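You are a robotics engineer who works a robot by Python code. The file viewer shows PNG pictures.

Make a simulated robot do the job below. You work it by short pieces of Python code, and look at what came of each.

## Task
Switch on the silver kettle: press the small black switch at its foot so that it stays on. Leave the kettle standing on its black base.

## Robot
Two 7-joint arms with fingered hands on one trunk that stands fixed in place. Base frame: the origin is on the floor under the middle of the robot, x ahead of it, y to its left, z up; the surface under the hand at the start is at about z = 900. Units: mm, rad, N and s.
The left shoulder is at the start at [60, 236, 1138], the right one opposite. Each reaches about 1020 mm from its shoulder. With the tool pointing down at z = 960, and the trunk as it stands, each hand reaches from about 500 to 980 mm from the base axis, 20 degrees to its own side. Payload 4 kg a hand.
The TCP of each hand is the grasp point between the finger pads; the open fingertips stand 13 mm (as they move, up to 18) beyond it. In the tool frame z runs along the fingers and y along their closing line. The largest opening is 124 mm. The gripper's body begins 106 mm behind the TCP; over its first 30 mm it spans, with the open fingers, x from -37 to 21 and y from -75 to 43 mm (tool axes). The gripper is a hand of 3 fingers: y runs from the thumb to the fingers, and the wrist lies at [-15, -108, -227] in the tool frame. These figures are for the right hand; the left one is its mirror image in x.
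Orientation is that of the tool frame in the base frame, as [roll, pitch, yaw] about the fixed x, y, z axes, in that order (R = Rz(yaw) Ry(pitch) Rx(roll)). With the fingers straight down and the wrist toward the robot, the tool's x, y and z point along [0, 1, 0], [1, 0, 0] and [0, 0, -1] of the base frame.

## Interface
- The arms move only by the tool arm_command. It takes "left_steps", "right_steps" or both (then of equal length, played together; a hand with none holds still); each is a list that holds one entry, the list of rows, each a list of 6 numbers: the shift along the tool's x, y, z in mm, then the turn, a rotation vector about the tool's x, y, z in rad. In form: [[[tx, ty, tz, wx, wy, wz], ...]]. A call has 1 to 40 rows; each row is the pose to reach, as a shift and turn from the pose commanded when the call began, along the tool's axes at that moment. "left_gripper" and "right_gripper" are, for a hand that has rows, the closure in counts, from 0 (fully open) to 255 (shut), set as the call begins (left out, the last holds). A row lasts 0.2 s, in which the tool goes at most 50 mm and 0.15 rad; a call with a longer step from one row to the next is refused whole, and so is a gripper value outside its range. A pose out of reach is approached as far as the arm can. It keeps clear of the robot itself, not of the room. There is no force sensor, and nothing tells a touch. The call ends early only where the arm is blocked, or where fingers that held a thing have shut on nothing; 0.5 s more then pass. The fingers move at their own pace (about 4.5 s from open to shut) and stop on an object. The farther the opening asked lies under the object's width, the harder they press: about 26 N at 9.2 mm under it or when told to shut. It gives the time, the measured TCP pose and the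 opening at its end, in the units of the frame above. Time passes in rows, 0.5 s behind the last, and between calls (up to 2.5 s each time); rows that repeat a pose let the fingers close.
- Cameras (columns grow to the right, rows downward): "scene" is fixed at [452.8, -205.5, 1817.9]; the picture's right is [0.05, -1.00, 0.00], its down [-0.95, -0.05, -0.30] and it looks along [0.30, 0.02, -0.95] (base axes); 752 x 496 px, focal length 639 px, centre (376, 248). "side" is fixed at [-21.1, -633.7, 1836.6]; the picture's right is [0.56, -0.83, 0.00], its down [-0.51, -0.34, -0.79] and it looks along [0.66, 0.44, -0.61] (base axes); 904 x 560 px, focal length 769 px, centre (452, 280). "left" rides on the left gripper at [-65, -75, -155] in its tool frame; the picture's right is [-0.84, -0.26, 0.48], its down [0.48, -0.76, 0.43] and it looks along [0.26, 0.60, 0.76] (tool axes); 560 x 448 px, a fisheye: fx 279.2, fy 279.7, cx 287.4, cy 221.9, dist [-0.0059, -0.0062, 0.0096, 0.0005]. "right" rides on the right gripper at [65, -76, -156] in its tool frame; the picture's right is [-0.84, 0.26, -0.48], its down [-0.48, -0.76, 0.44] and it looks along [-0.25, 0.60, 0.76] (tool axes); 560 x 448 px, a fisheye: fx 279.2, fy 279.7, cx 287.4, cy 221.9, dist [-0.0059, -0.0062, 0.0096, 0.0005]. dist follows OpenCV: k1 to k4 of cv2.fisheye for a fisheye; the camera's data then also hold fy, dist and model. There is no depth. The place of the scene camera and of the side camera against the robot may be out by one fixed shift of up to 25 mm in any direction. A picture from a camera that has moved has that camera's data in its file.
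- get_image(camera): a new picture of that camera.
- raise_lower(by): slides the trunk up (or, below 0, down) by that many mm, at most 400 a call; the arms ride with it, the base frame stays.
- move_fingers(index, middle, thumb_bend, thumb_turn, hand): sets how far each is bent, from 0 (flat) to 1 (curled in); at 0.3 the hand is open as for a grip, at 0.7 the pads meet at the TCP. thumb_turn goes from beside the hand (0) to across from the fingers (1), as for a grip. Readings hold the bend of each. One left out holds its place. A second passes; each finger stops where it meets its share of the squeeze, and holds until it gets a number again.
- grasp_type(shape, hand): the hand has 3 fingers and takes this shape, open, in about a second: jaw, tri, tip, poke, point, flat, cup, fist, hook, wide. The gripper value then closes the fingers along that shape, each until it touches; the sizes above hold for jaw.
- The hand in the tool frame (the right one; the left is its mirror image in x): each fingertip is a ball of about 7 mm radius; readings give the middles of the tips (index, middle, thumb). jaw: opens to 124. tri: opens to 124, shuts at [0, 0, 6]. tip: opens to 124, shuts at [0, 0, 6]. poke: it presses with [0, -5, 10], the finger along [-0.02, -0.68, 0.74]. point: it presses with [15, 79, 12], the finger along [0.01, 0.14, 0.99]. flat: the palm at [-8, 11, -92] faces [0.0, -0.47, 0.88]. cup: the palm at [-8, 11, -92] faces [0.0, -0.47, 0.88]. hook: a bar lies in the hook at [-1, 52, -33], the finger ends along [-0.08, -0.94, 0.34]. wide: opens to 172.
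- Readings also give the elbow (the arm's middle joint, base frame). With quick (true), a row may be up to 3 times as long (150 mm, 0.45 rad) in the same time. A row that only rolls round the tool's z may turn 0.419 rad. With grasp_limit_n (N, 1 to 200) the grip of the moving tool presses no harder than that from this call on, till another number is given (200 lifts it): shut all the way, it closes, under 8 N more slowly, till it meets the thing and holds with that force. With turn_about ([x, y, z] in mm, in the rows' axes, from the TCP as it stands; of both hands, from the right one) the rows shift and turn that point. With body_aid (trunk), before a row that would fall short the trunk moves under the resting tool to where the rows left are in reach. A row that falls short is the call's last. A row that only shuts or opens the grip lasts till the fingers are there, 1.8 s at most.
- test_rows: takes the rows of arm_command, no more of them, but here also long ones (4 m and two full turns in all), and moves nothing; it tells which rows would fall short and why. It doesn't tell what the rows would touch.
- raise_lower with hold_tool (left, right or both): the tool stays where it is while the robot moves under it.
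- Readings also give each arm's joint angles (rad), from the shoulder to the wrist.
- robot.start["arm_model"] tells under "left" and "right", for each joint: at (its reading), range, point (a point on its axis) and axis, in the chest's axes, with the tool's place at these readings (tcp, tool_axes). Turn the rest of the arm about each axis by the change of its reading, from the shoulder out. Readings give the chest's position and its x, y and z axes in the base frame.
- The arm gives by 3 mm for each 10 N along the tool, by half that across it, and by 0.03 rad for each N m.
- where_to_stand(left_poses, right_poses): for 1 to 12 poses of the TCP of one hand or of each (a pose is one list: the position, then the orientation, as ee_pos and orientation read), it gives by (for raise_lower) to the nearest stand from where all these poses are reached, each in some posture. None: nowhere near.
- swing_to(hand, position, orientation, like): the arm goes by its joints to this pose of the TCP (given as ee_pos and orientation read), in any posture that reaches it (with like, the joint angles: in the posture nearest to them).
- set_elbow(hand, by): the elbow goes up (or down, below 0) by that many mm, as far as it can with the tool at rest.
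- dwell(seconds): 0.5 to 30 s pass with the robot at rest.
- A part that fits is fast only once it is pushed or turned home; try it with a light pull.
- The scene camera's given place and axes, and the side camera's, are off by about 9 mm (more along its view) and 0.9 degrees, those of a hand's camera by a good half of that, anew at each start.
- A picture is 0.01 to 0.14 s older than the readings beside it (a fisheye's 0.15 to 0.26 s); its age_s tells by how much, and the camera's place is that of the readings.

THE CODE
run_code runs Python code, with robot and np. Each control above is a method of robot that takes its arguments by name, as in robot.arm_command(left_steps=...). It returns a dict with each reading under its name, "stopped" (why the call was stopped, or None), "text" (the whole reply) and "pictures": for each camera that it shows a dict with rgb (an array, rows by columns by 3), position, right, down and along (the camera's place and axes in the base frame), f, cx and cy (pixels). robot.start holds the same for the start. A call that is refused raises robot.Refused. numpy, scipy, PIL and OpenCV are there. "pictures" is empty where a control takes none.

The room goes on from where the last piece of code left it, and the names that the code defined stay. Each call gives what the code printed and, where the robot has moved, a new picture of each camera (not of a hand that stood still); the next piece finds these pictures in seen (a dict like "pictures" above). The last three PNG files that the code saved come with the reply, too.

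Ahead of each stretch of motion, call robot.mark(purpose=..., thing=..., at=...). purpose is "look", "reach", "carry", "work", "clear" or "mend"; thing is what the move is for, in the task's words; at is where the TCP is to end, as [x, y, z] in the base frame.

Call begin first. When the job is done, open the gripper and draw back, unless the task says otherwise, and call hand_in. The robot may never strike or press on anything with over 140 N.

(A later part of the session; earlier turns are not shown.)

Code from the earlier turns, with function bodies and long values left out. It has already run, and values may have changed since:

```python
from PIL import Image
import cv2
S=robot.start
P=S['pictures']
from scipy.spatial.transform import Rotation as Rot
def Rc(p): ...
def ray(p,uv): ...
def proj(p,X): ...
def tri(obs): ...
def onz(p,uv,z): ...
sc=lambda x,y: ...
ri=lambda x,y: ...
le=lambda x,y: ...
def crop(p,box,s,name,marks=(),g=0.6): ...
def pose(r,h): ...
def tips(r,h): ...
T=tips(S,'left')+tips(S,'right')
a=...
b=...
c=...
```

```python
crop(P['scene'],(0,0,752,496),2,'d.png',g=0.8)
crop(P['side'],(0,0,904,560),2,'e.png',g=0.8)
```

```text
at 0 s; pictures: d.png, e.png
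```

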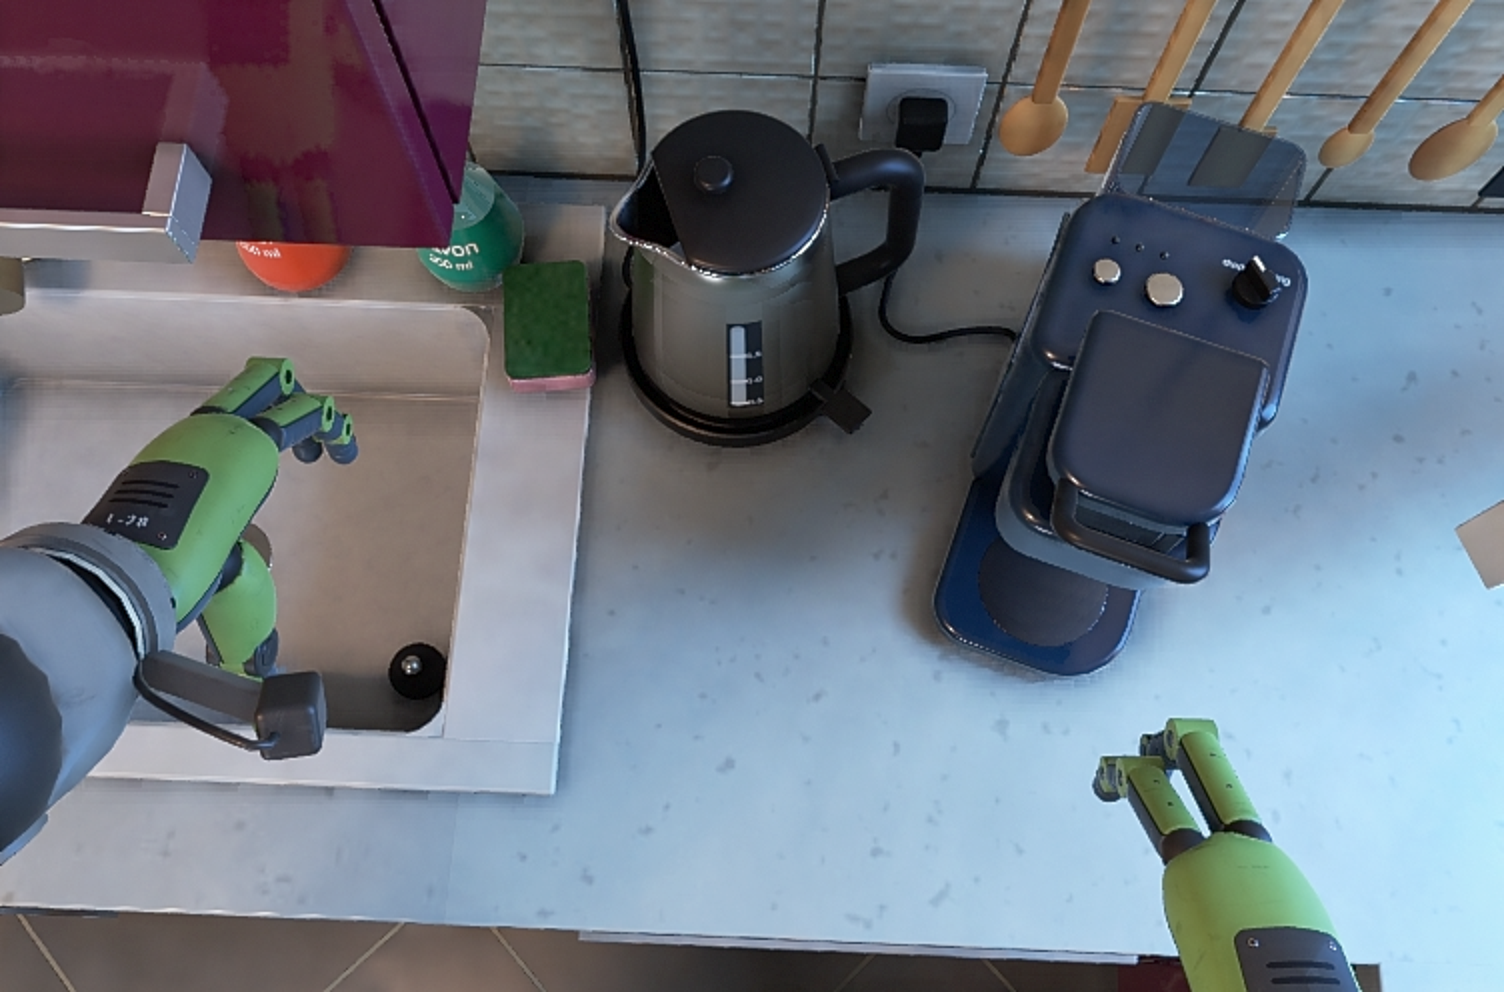

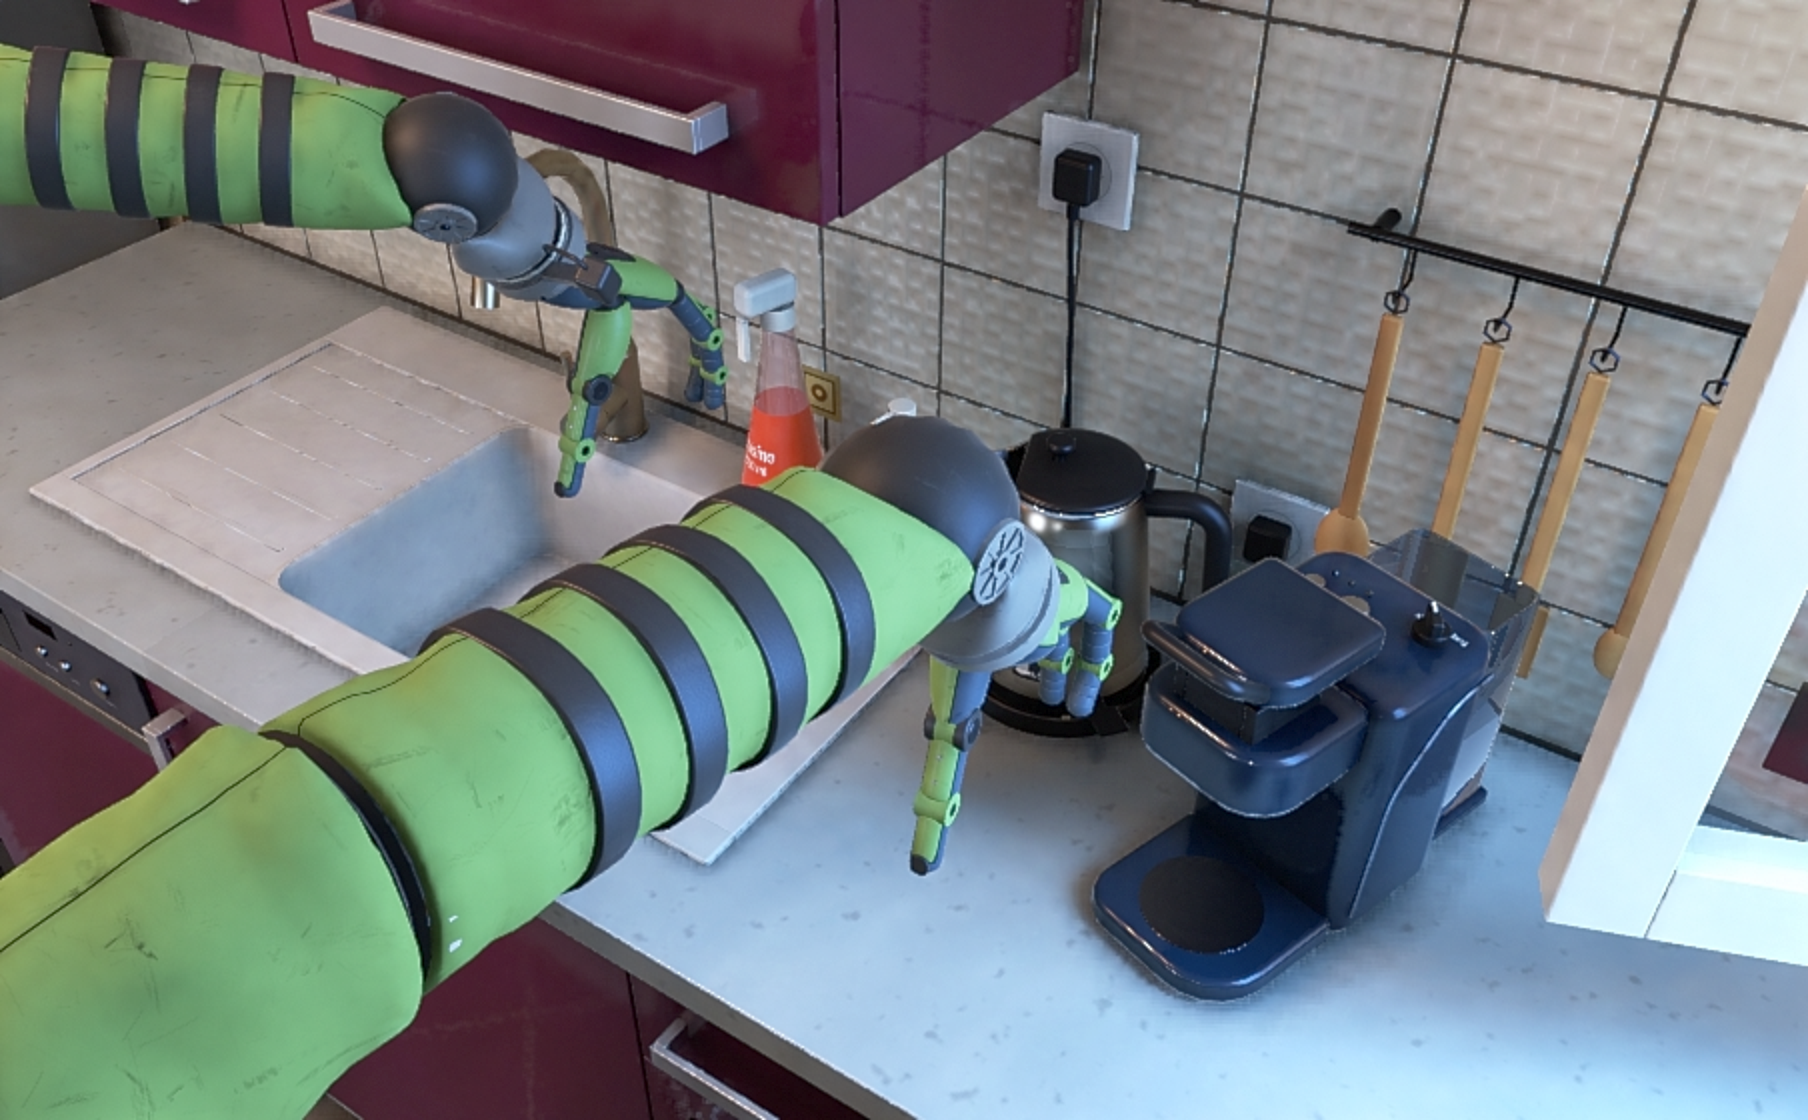

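```python
from scipy.optimize import least_squares
def D(**k):
    f={'scene':2,'side':2,'right':3,'left':3}
    return {c:np.array(v)/f[c] for c,v in k.items()}
def K3(a,b,c,side=None):
    d={'scene':np.array(sc(*a)[1]),'right':np.array(ri(*b)[1]),'left':np.array(le(*c)[1])}
    if side: d['side']=np.array(side)/3+[440,180]
    return d
L={'sinkFR':D(scene=(555,794),right=(237,643),left=(1288,1014),side=(708,863)),
'sinkFL':D(left=(378,1250),side=(29,490)),
'sockTL':D(scene=(868,66),right=(829,244),left=(1150,189),side=(1236,481)),
'sockTR':D(scene=(988,69),right=(908,293),left=(1240,150)),
'uBL':D(left=(757,108),side=(1038,206)),'uBR':D(left=(873,36),side=(1129,230)),
'plate':D(right=(773,693),left=(1595,517),side=(1201,904),scene=(1042,587)),
'btn':D(scene=(1107,269),left=(1478,133)),'plug':D(scene=(410,665),left=(1057,975)),
'spoon':D(scene=(1033,124),right=(929,333),left=(1302,150)),
'h1':D(right=(1094,130),side=(1396,301)),'h2':D(right=(1175,194),side=(1497,330)),'h3':D(right=(1249,257),side=(1604,360)),'h4':D(right=(1314,320),side=(1716,392)),
'ym':D(right=(410,103),side=(820,392)),'tile':D(right=(858,116),left=(1050,77),side=(1218,346)),
'c1':K3((728,828),(497,850),(855,655),(372,553)),'c2':K3((678,882),(437,864),(850,718),(330,562)),
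'root':K3((590,762),(420,755),(705,675)),'knob':K3((333,228),(497,112),(245,170),(270,122)),
'gTL':K3((368,610),(343,415),(485,517)),'gTR':K3((455,603),(408,442),(552,476)),'gBL':K3((372,818),(232,682),(575,806))}
A=np.array
F=[('scene',3,A((168,272))/5+(520,340)),('scene',0,A((357,325))/5+(100,160)),('scene',1,A((268,322))/5+(100,160)),
('side',0,A((386,160))/4+(260,160)),('side',1,A((349,147))/4+(260,160)),('side',2,A((97,335))/4+(260,160)),
('side',3,A((343,108))/4+(440,320)),('side',4,A((402,128))/4+(440,320)),('side',5,A((95,440))/4+(440,320)),
('right',3,A((160,295))/5+(265,150)),('right',4,A((250,340))/5+(265,150)),('right',5,A((155,305))/5+(220,330)),
('left',0,A((355,330))/5+(210,140)),('left',1,A((272,378))/5+(210,140)),('left',2,A((325,310))/5+(260,320)),
('right',0,A((283,28))/3),('right',1,A((257,20))/3)]
cams=['scene','side','right','left']
def corr(p,x):
    q=dict(p);R=Rc(p);q['position']=p['position']+R@x[:3];R2=R@Rot.from_rotvec(x[3:]).as_matrix()
    q['right'],q['down'],q['along']=R2.T;return q
names=list(L)
X0=np.array([tri([(P[c],uv) for c,uv in L[n].items()])[0] for n in names])
def res(x):
    C={c:corr(P[c],x[6*i:6*i+6]) for i,c in enumerate(cams)}
    r=[]
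    for i,c in enumerate(cams):
        r+=list(x[6*i:6*i+3]/(18 if i<2 else 4))+list(x[6*i+3:6*i+6]/(0.014 if i<2 else 0.008))
    for n,X in zip(names,x[24:].reshape(-1,3)):
        for c,uv in L[n].items(): r+=list((proj(C[c],X)-uv)/0.7)
    for c,i,uv in F: r+=list((proj(C[c],T[i])-uv)/(1.2 if c in cams[:2] else 2))
    return np.array(r)
sol=least_squares(res,np.r_[np.zeros(24),X0.ravel()],loss='soft_l1',x_scale='jac')
CX={c:sol.x[6*i:6*i+6] for i,c in enumerate(cams)}
for c in cams: print(c,CX[c][:3],np.degrees(CX[c][3:]))
LM=dict(zip(names,sol.x[24:].reshape(-1,3)))
for n in names: print(n,LM[n])
print(np.sqrt(np.mean(sol.fun**2)),np.abs(sol.fun).max())
C={c:corr(P[c],CX[c]) for c in cams}
def t2(**k): return tri([(C[c],uv) for c,uv in D(**k).items()])
print('cm handle left',t2(scene=(1062,525),side=(1152,630),right=(893,445)))
print('cm lid back left',t2(scene=(1095,313),side=(1268,558),left=(1528,103)))
print('cm body front-left top',t2(scene=(1045,355),left=(1503,213)))
print('window corner',t2(scene=(1457,528),side=(1540,875)),t2(scene=(1492,588),side=(1547,921)))
print('cabinet corner',t2(scene=(450,247),side=(824,224)))
for uv in [(1000,530),(1010,500),(975,470),(935,610)]:
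    print(uv,[onz(C['scene'],A(uv)/2,z) for z in (920,1080,1130)])
for uv in [(502,510),(352,660),(300,335),(150,485),(130,270),(65,340)]:
    print(uv,onz(C['scene'],A(uv)/14+(400,170),LM['c1'][2]))
```

```text
scene [12.74 -1.49  9.16] [1.29 0.31 0.42]
side [-3.58 12.81 -1.67] [-0.4   0.41 -0.13]
right [ 1.19 -3.04  0.92] [ 0.12 -0.19 -0.02]
left [-5.36  0.11 -5.16] [-0.82  0.36 -0.75]
sinkFR [545.57 -79.01 904.01]
sinkFL [541.78 806.63 904.98]
sockTL [1041.41 -276.91 1056.28]
sockTR [1042.83 -360.35 1055.94]
uBL [1041.99  -65.42 1254.4 ]
uBR [1046.25 -149.28 1254.32]
plate [ 704.99 -417.42  923.69]
btn [ 840.54 -413.13 1138.53]
plug [657.02  71.07 763.49]
spoon [ 994.56 -389.26 1062.6 ]
h1 [ 994.11 -388.43 1285.16]
h2 [ 993.05 -461.99 1285.31]
h3 [ 992.28 -535.12 1286.  ]
h4 [ 990.8  -607.44 1286.35]
ym [1053.76  180.69  976.37]
tile [1047.78 -240.28 1172.35]
c1 [ 830.43 -292.51  933.37]
c2 [ 812.04 -277.48  933.53]
root [ 850.73 -250.97  932.02]
knob [ 898.81 -176.15 1134.36]
gTL [ 835.86 -187.03 1055.58]
gTR [ 839.32 -208.88 1054.49]
gBL [ 822.2  -187.6   948.66]
0.5019182949055088 2.1957185675789304
cm handle left (array([ 661.15, -366.  , 1198.48]), array([1.14, 1.41, 1.8 ]))
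cm lid back left (array([ 786.1 , -392.88, 1187.25]), array([1.59, 1.28, 1.4 ]))
cm body front-left top (array([ 789.1 , -377.58, 1126.15]), array([0.23, 0.23]))
window corner (array([ 702.53, -622.67, 1095.42]), array([0.66, 0.66])) (array([ 665.87, -635.96, 1098.99]), array([0.58, 0.58]))
cabinet corner (array([ 698.31,  -94.47, 1384.33]), array([0.07, 0.07]))
(1000, 530) [array([ 746.41, -388.8 ,  920.  ]), array([ 694.49, -358.08, 1080.  ]), array([ 678.26, -348.48, 1130.  ])]
(1010, 500) [array([ 769.94, -396.58,  920.  ]), array([ 713.78, -364.46, 1080.  ]), array([ 696.23, -354.43, 1130.  ])]
(975, 470) [array([ 792.31, -371.12,  920.  ]), array([ 732.13, -343.58, 1080.  ]), array([ 713.32, -334.97, 1130.  ])]
(935, 610) [array([ 684.25, -341.28,  920.  ]), array([ 643.5, -319.1, 1080. ]), array([ 630.77, -312.17, 1130.  ])]
(502, 510) [ 829.   -292.75  933.37]
(352, 660) [ 811.15 -277.2   933.37]
(300, 335) [ 848.22 -270.92  933.37]
(150, 485) [ 830.14 -255.39  933.37]
(130, 270) [ 854.96 -252.57  933.37]
(65, 340) [ 846.48 -245.87  933.37]
at 0 s; pictures: none, as the robot has not moved
```

```python
R0=Rot.from_euler('xyz',[np.pi,0,np.pi/2]).as_matrix()
Rz=lambda d:Rot.from_euler('z',d,degrees=True).as_matrix()
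TIP=A([15,79,12.])
def rows_for(p0,Rs,poses):
    return [[*map(float,Rs.T@(p-p0)),*map(float,Rot.from_matrix(Rs.T@R).as_rotvec())] for p,R in poses]
def d_cm(X):
    u=A([0.963,-0.268,0]);v=A([0.268,0.963,0]);q=X-A([705,-417,0])
    s,t,z=q@u,q@v,X[2]
    return np.linalg.norm([max(-75-s,0,s-300),max(abs(t)-80,0),max(z-1210,0)])
def d_k(X): return np.linalg.norm([max(np.hypot(X[0]-900,X[1]+195)-78,0),max(X[2]-1135,0)])
def d_l(X): return min(np.linalg.norm(X-A(c))-r for c,r in [((520,-75,1405),30),((492,10,1470),60),((560,0,1380),50),((530,-6,1270),20),((670,-6,1270),30)])
SPH=[((15,79,5),8),((15,72,-30),11),((15,60,-60),12),((-10,35,-50),20),((0,0,-35),25),((0,10,-110),35),((0,-35,-100),28),((-10,-55,-160),48),((-15,-108,-227),58),((68,-82,-165),30)]
def clear(poses):
    return [min(f(p+R@A(c))-r for p,R in poses for c,r in SPH) for f in (d_cm,d_k,d_l)]
p0,Rs=pose(S,'right')
YAW=-22
Rg=Rz(YAW)@R0
cp=[p0+Rs@TIP,A([565,-275,1170.]),A([715,-240,1030.]),A([818,-275,985.])]
N=16
poses=[]
for i in range(1,N+1):
    t=i/N;s=t*t*(3-2*t)
    tip=(1-s)**3*cp[0]+3*s*(1-s)**2*cp[1]+3*s*s*(1-s)*cp[2]+s**3*cp[3]
    R=Rz(YAW*s)@R0
    poses.append((tip-R@TIP,R))
print(clear(poses),clear([(A([825,-279,918.])-Rg@TIP,Rg)]))
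rows=rows_for(p0,Rs,poses)
print(np.linalg.norm(np.diff(A(rows)[:,:3],axis=0),axis=1).max())
print(robot.test_rows(right_steps=[rows+rows_for(p0,Rs,[(A([825,-279,918.])-Rg@TIP,Rg)])])['text'])
```

```text
[np.float64(25.461448697526514), np.float64(28.549341471642663), np.float64(109.63739852993575)] [np.float64(26.121942356004666), np.float64(26.16512359841417), np.float64(170.64744299692558)]
42.71730635048511
every row is in reach
right fingertips at the last pose, as now bent (base frame): [[812.0, -281.0, 926.0], [805.0, -297.0, 926.0], [681.0, -237.0, 929.0]]
at 0 s; pictures: scene, side
```

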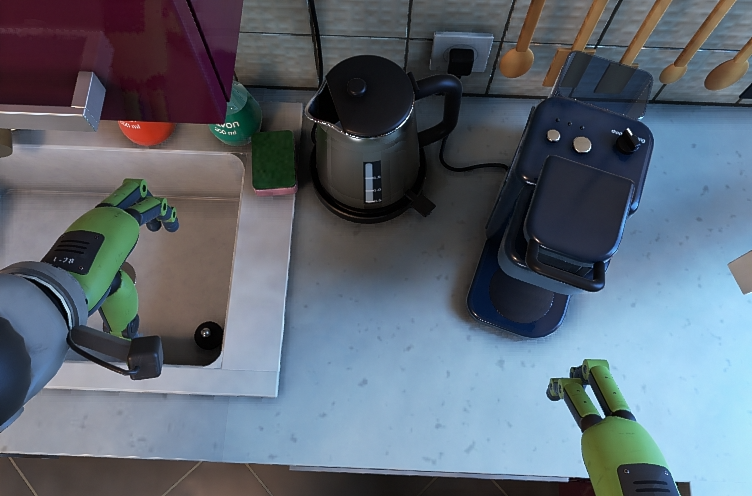

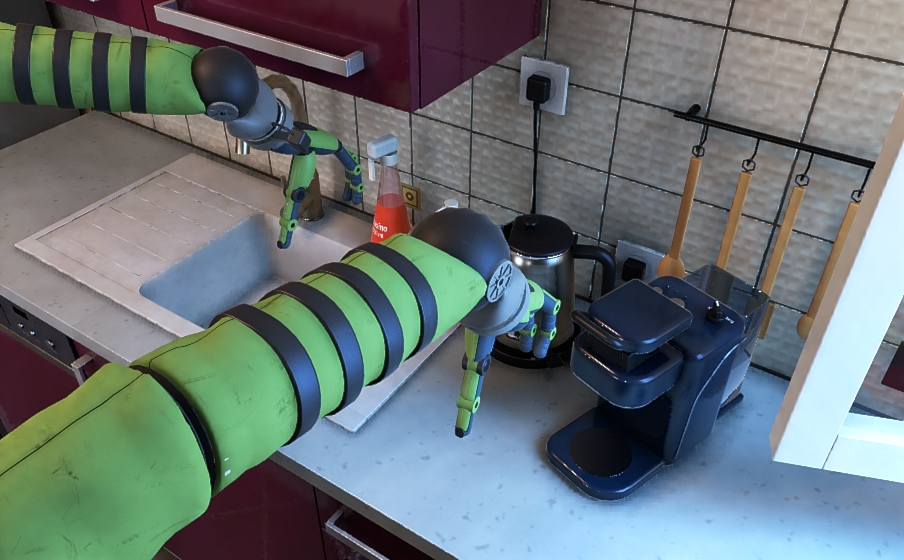

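```python
robot.mark(purpose="reach",thing="small black switch of the silver kettle",at=[float(v) for v in poses[-1][0]])
r=robot.grasp_type(shape="point",hand="right")
print(r['right_fingertips'],r['right_bend'],r['right_ee_pos'])
r=robot.arm_command(right_steps=[rows])
cmd=poses[-1]
print(r['text']);print(cmd[0],A(tips(r,'right')))
```

```text
[[14.8, 81.8, 3.7], [-10.1, -11.8, -67.7], [21.9, 52.9, -30.9]] [0.22, 0.98, 1.0, 0.85] [455.7, -377.0, 1257.9]
clock: 6.0
left_ee_pos: [599.6, -5.3, 1243.0]
left_orientation: [-3.14, -0.001, 1.571]
left_width: 123.7
left_shape: jaw
left_bend: [0.3, 0.3, 0.3, 0.98]
left_fingertips: [[-8.3, 68.8, 5.0], [9.0, 69.1, 5.3], [-0.2, -69.3, 2.5]]
left_joint angles: [-0.62, 0.386, 0.04, 1.613, -0.827, 0.942, 0.972]
left_elbow: [210.6, 252.6, 1505.8]
right_ee_pos: [738.3, -260.2, 996.2]
right_orientation: [-3.14, -0.005, 1.186]
right_width: 117.9
right_shape: point
right_bend: [0.25, 1.0, 1.0, 0.89]
right_fingertips: [[15.2, 77.2, 5.2], [-10.3, -11.4, -71.0], [19.6, 49.4, -31.3]]
right_joint angles: [0.12, 0.644, 0.248, 1.663, -1.412, 0.677, 1.41]
right_elbow: [327.0, -356.0, 1406.6]
right joints allow a turn about the tool's z of: [2.094, -2.618]
trunk travel left (down, up): [-501.0, 89.0]
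chest position: [2.7, -0.5, 1136.7]
chest axes: [[1.0, 0.0, -0.0022], [0.0, 1.0, 0.0005], [0.0022, -0.0005, 1.0]]
[ 739.13 -259.31  997.  ] [[ 815.56 -275.06  990.95]
 [ 723.84 -265.84 1067.17]
 [ 791.43 -260.74 1027.52]]
at 6 s; pictures: scene, right, side
```

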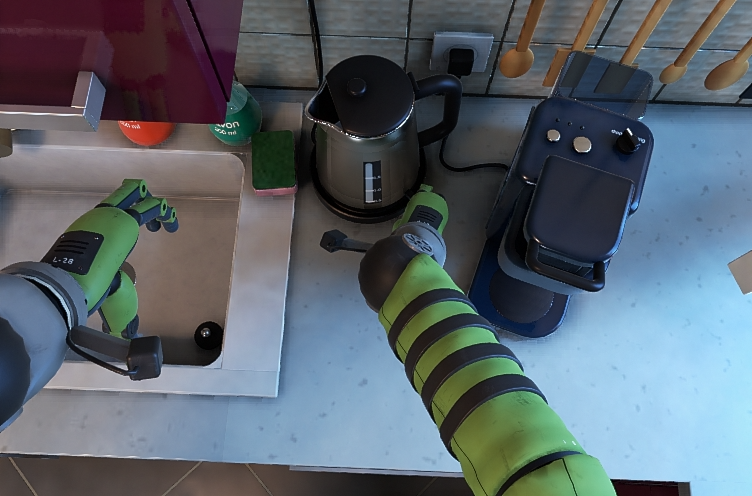

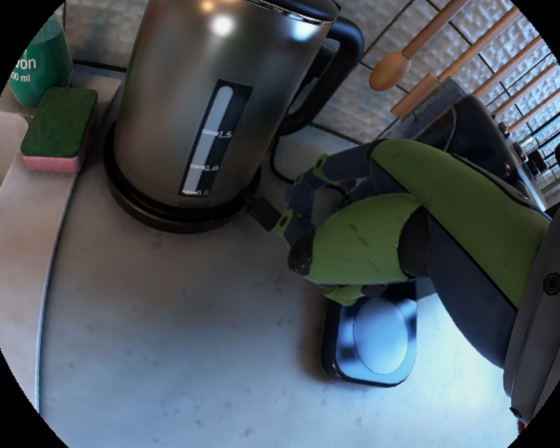

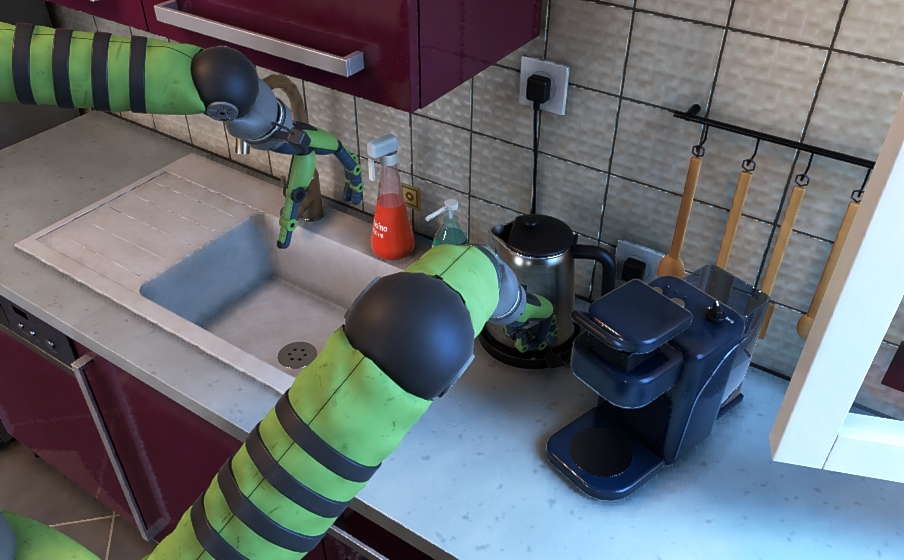

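```python
def grab():
    return {c:corr(robot.get_image(camera=c)['pictures'][c],CX[c]) for c in cams}
H=grab()
M=[LM[k] for k in ('c1','c2','root','gTL','gTR','gBL','plate')]+[A([848.2,-270.9,933]),A([830.1,-255.4,933])]+tips(r,'right')
crop(H['right'],(170,70,400,360),4,'a.png',M,0.5)
crop(H['side'],(490,290,590,390),9,'b.png',M,0.5)
crop(H['left'],(380,100,500,220),8,'c.png',M,0.5)
```

```text
at 6 s; pictures: a.png, b.png, c.png
```

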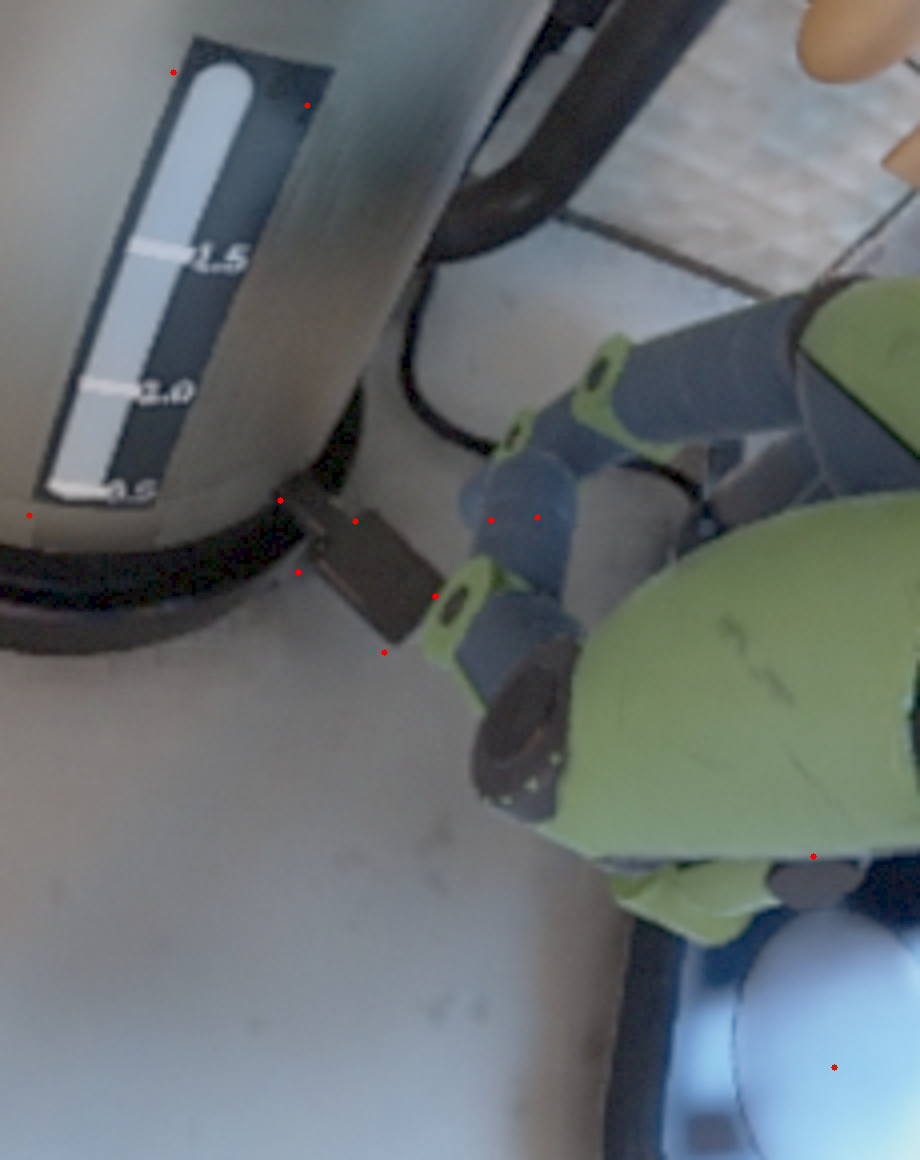

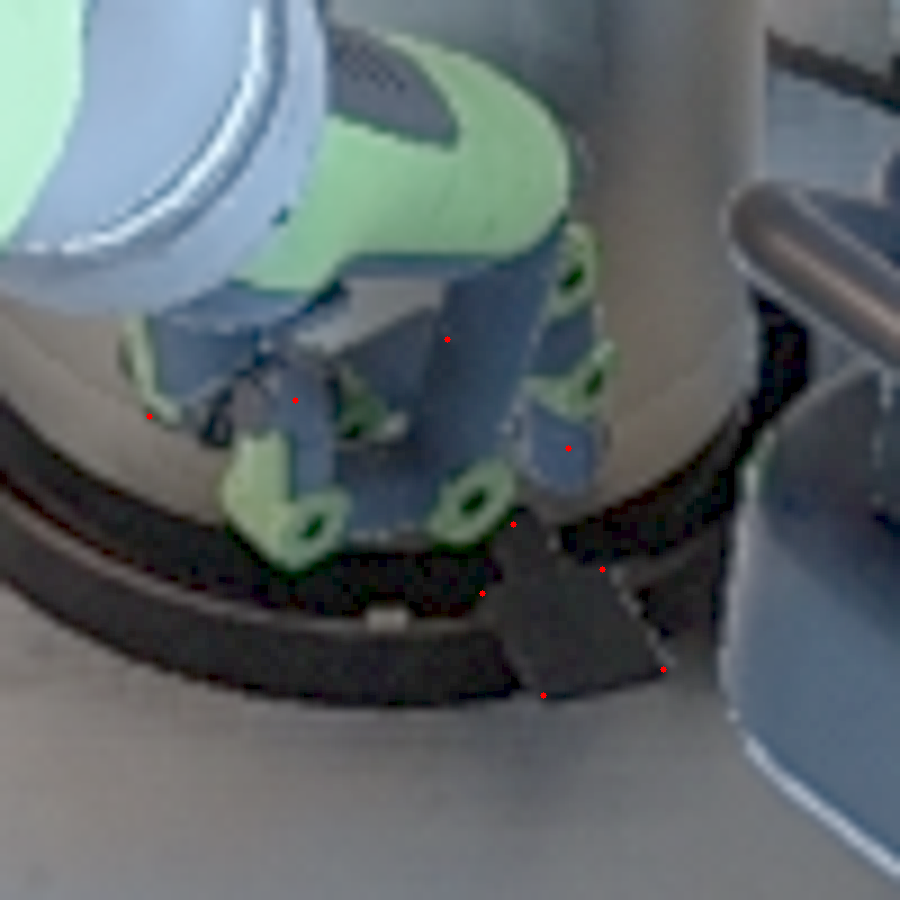

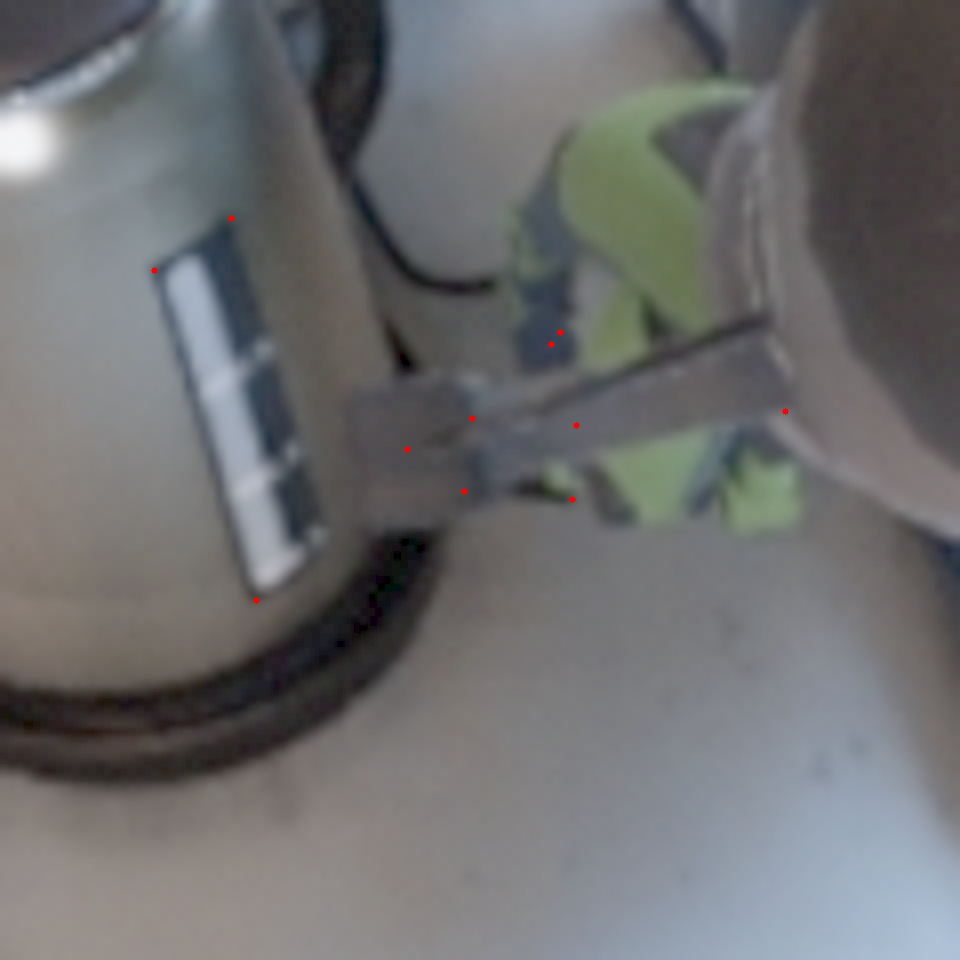

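```python
P2={c:robot.get_image(camera=c)['pictures'][c] for c in cams}
f=lambda x,y:A([x,y])/4+(170,70)
L2={'gTL':f(194,36),'gTR':f(335,70),'gBL':f(35,499),'c1':f(446,580),'c2':f(398,640),'root':f(297,484)}
F2=[('right',0,f(490,505)),('side',0,A([562,458])/9+(490,290)),('left',0,A([547,352])/8+(380,100))]
T2=tips(r,'right')
def res2(x):
    C2={c:corr(P2[c],x[6*i:6*i+6]) for i,c in enumerate(cams)}
    Xs=dict(zip(names,x[24:].reshape(-1,3)));e=[]
    for n,uv in L2.items(): e+=list((proj(C2['right'],Xs[n])-uv)/0.8)
    for c,i,uv in F2: e+=list((proj(C2[c],T2[i])-uv)/(2 if c=='right' else 1))
    return np.r_[res(x),e]
sol2=least_squares(res2,sol.x,loss='soft_l1',x_scale='jac')
CX={c:sol2.x[6*i:6*i+6] for i,c in enumerate(cams)}
for c in cams: print(c,CX[c][:3],np.degrees(CX[c][3:]))
LM=dict(zip(names,sol2.x[24:].reshape(-1,3)))
for n in ('c1','c2','root','sinkFR'): print(n,LM[n])
print(sol2.fun[-18:])
H={c:corr(P2[c],CX[c]) for c in cams}
C={c:corr(P[c],CX[c]) for c in cams}
print(tri([(H['right'],f(380,572)),(C['scene'],A([326,497])/14+(400,170)),(H['side'],A([573,630])/9+(490,290))]))
```

```text
scene [10.24  1.93  9.05] [1.62 0.55 0.38]
side [-6.56 18.14  0.03] [-0.06  0.6  -0.44]
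right [-0.25  0.72  1.93] [0.74 0.15 0.08]
left [-5.35  1.2  -6.38] [-0.39  0.37 -0.94]
c1 [ 831.31 -293.43  938.37]
c2 [ 812.26 -278.6   938.89]
root [ 849.62 -252.22  940.03]
sinkFR [547.62 -80.81 905.62]
[ 0.    0.18 -0.31  0.13  0.3  -0.2  -0.    0.75 -0.15  0.02 -0.47  0.2
  0.23  1.07 -0.09  0.77  0.29  1.04]
(array([ 830.23, -275.1 ,  938.65]), array([0.18, 0.3 , 0.25]))
at 6 s; pictures: none, as the robot has not moved
```

```python
tip_now=tips(r,'right')[0]-A([0,0,7])
way=[(818.5,-275.7,979),(824,-277,968),(827.5,-277.8,956),(828,-278,947),(828,-278,941),(828,-278,937),(828,-278,933.5),(828,-278,930),(828,-278,927.5)]
ps=[(cmd[0]+A(w)-tip_now,Rg) for w in way]
robot.mark(purpose="work",thing="small black switch of the silver kettle",at=[float(v) for v in ps[-1][0]])
r=robot.arm_command(right_steps=[rows_for(*cmd,ps)]);cmd=ps[-1]
print(r['stopped'],cmd[0],r['right_ee_pos'],r['right_orientation'],r['right_fingertips'],r['right_bend'],tips(r,'right')[0])
H2=grab()
Image.fromarray(np.hstack([crop(h['right'],(150,110,350,310),4,None,(),0.5) for h in (H,H2)])).save('a.png')
Image.fromarray(np.hstack([crop(h['side'],(490,290,590,390),8,None,(),0.5) for h in (H,H2)])).save('b.png')
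Image.fromarray(np.hstack([crop(h['left'],(340,60,480,220),6,None,(),0.5) for h in (C,H2)])).save('c.png')
```

```text
None [ 751.57 -262.25  940.55] [750.8, -263.4, 943.3] [3.141, -0.006, 1.186] [[15.2, 77.2, 5.2], [-10.3, -11.4, -71.0], [19.6, 49.4, -31.3]] [0.25, 1.0, 1.0, 0.89] [ 828.07 -278.26  938.24]
at 8 s; pictures: scene, right, side, a.png, b.png, c.png
```

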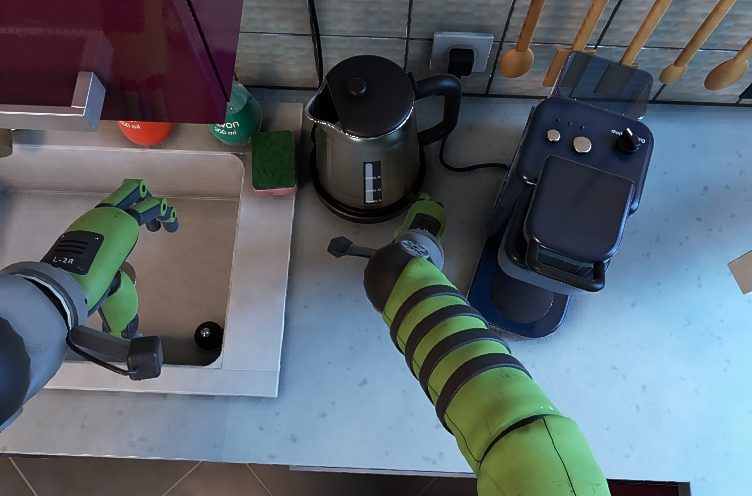

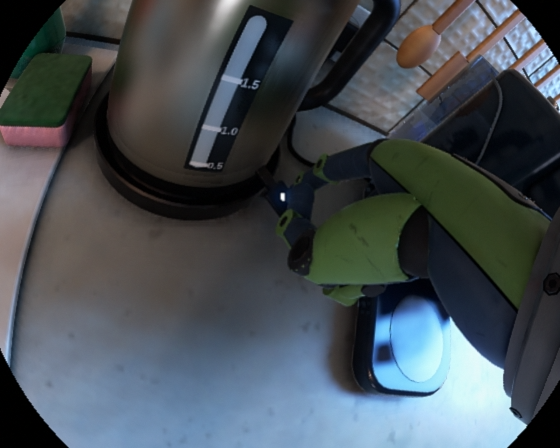

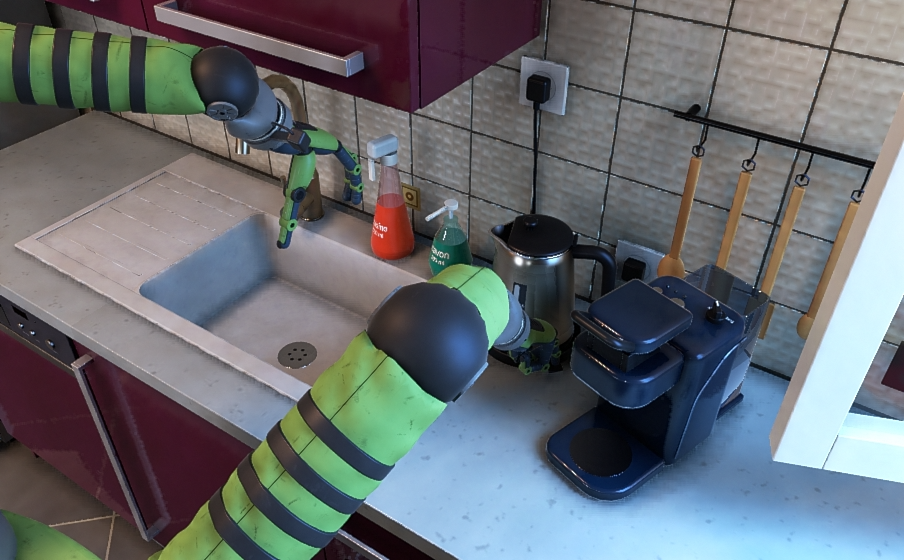

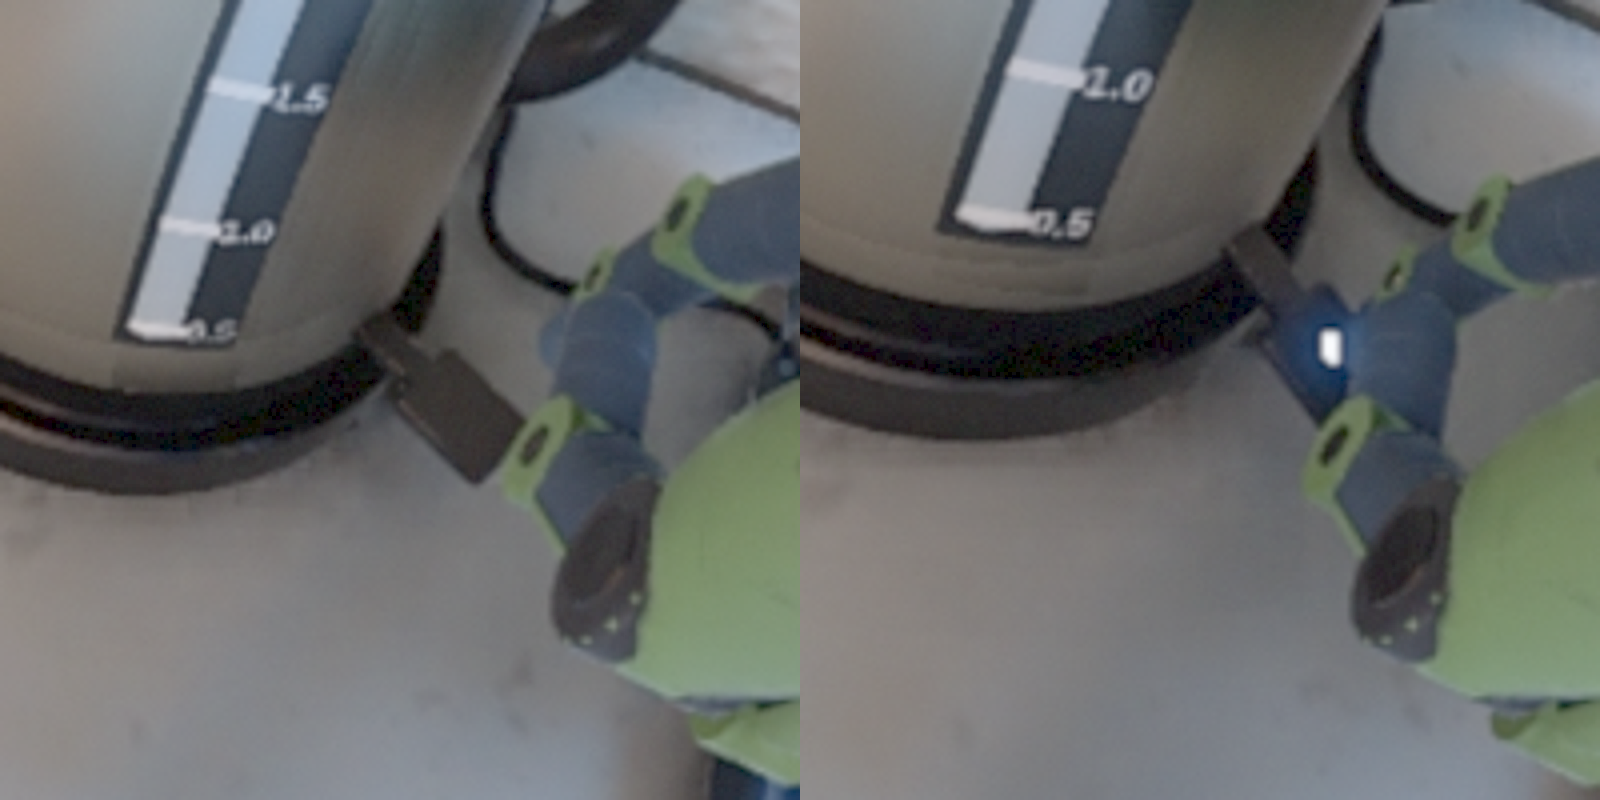

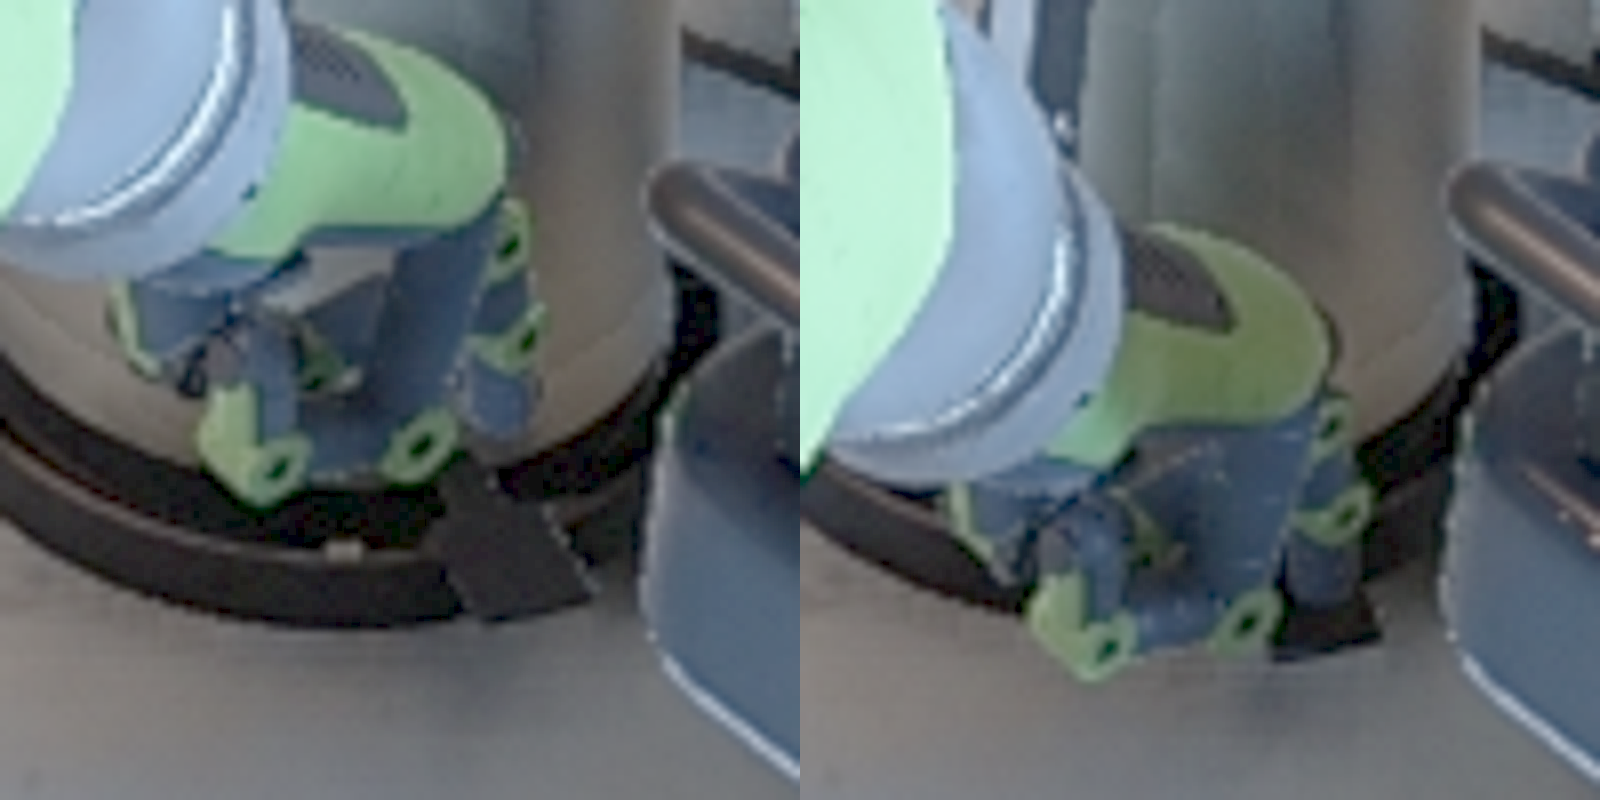

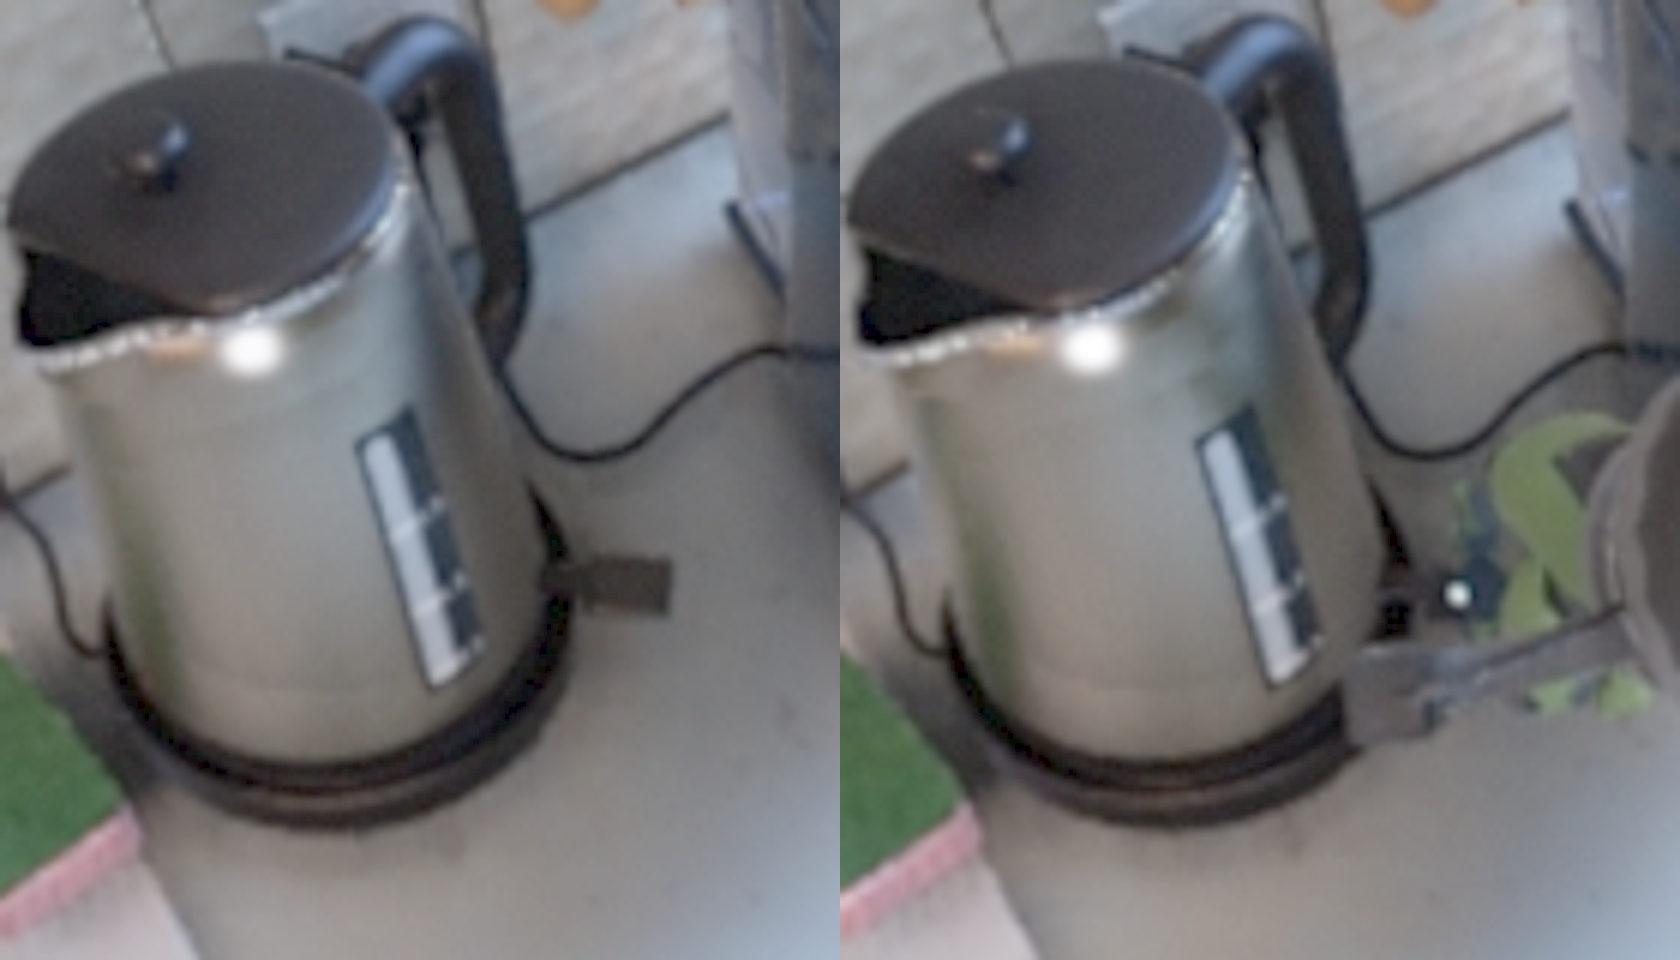

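```python
cp=[A([828,-278,927.5]),A([828,-278,1010.]),A([740,-250,1030.]),A([630,-265,1110.])]
ps=[];N=11
for i in range(1,N+1):
    t=i/N;s=t*t*(3-2*t)
    tip=(1-s)**3*cp[0]+3*s*(1-s)**2*cp[1]+3*s*s*(1-s)*cp[2]+s**3*cp[3]
    ps.append((cmd[0]+tip-cp[0],Rg))
cl=clear(ps);print(cl);assert min(cl)>15
robot.mark(purpose="clear",thing="small black switch of the silver kettle",at=[float(v) for v in ps[-1][0]])
r=robot.arm_command(right_steps=[rows_for(*cmd,ps)],right_gripper=0);cmd=ps[-1]
print(r['stopped'],r['right_ee_pos'],r['right_width'])
H3=grab()
Image.fromarray(np.hstack([crop(h['scene'],(290,40,490,240),4,None,(),0.6) for h in (C,H3)])).save('a.png')
Image.fromarray(np.hstack([crop(h['side'],(510,310,590,390),7,None,(),0.5) for h in (H,H2,H3)])).save('b.png')
```

```text
[np.float64(26.518841972060002), np.float64(21.675563114382697), np.float64(80.63481920998515)]
None [551.4, -248.7, 1123.9] 117.9
at 11 s; pictures: scene, right, side, a.png, b.png
```

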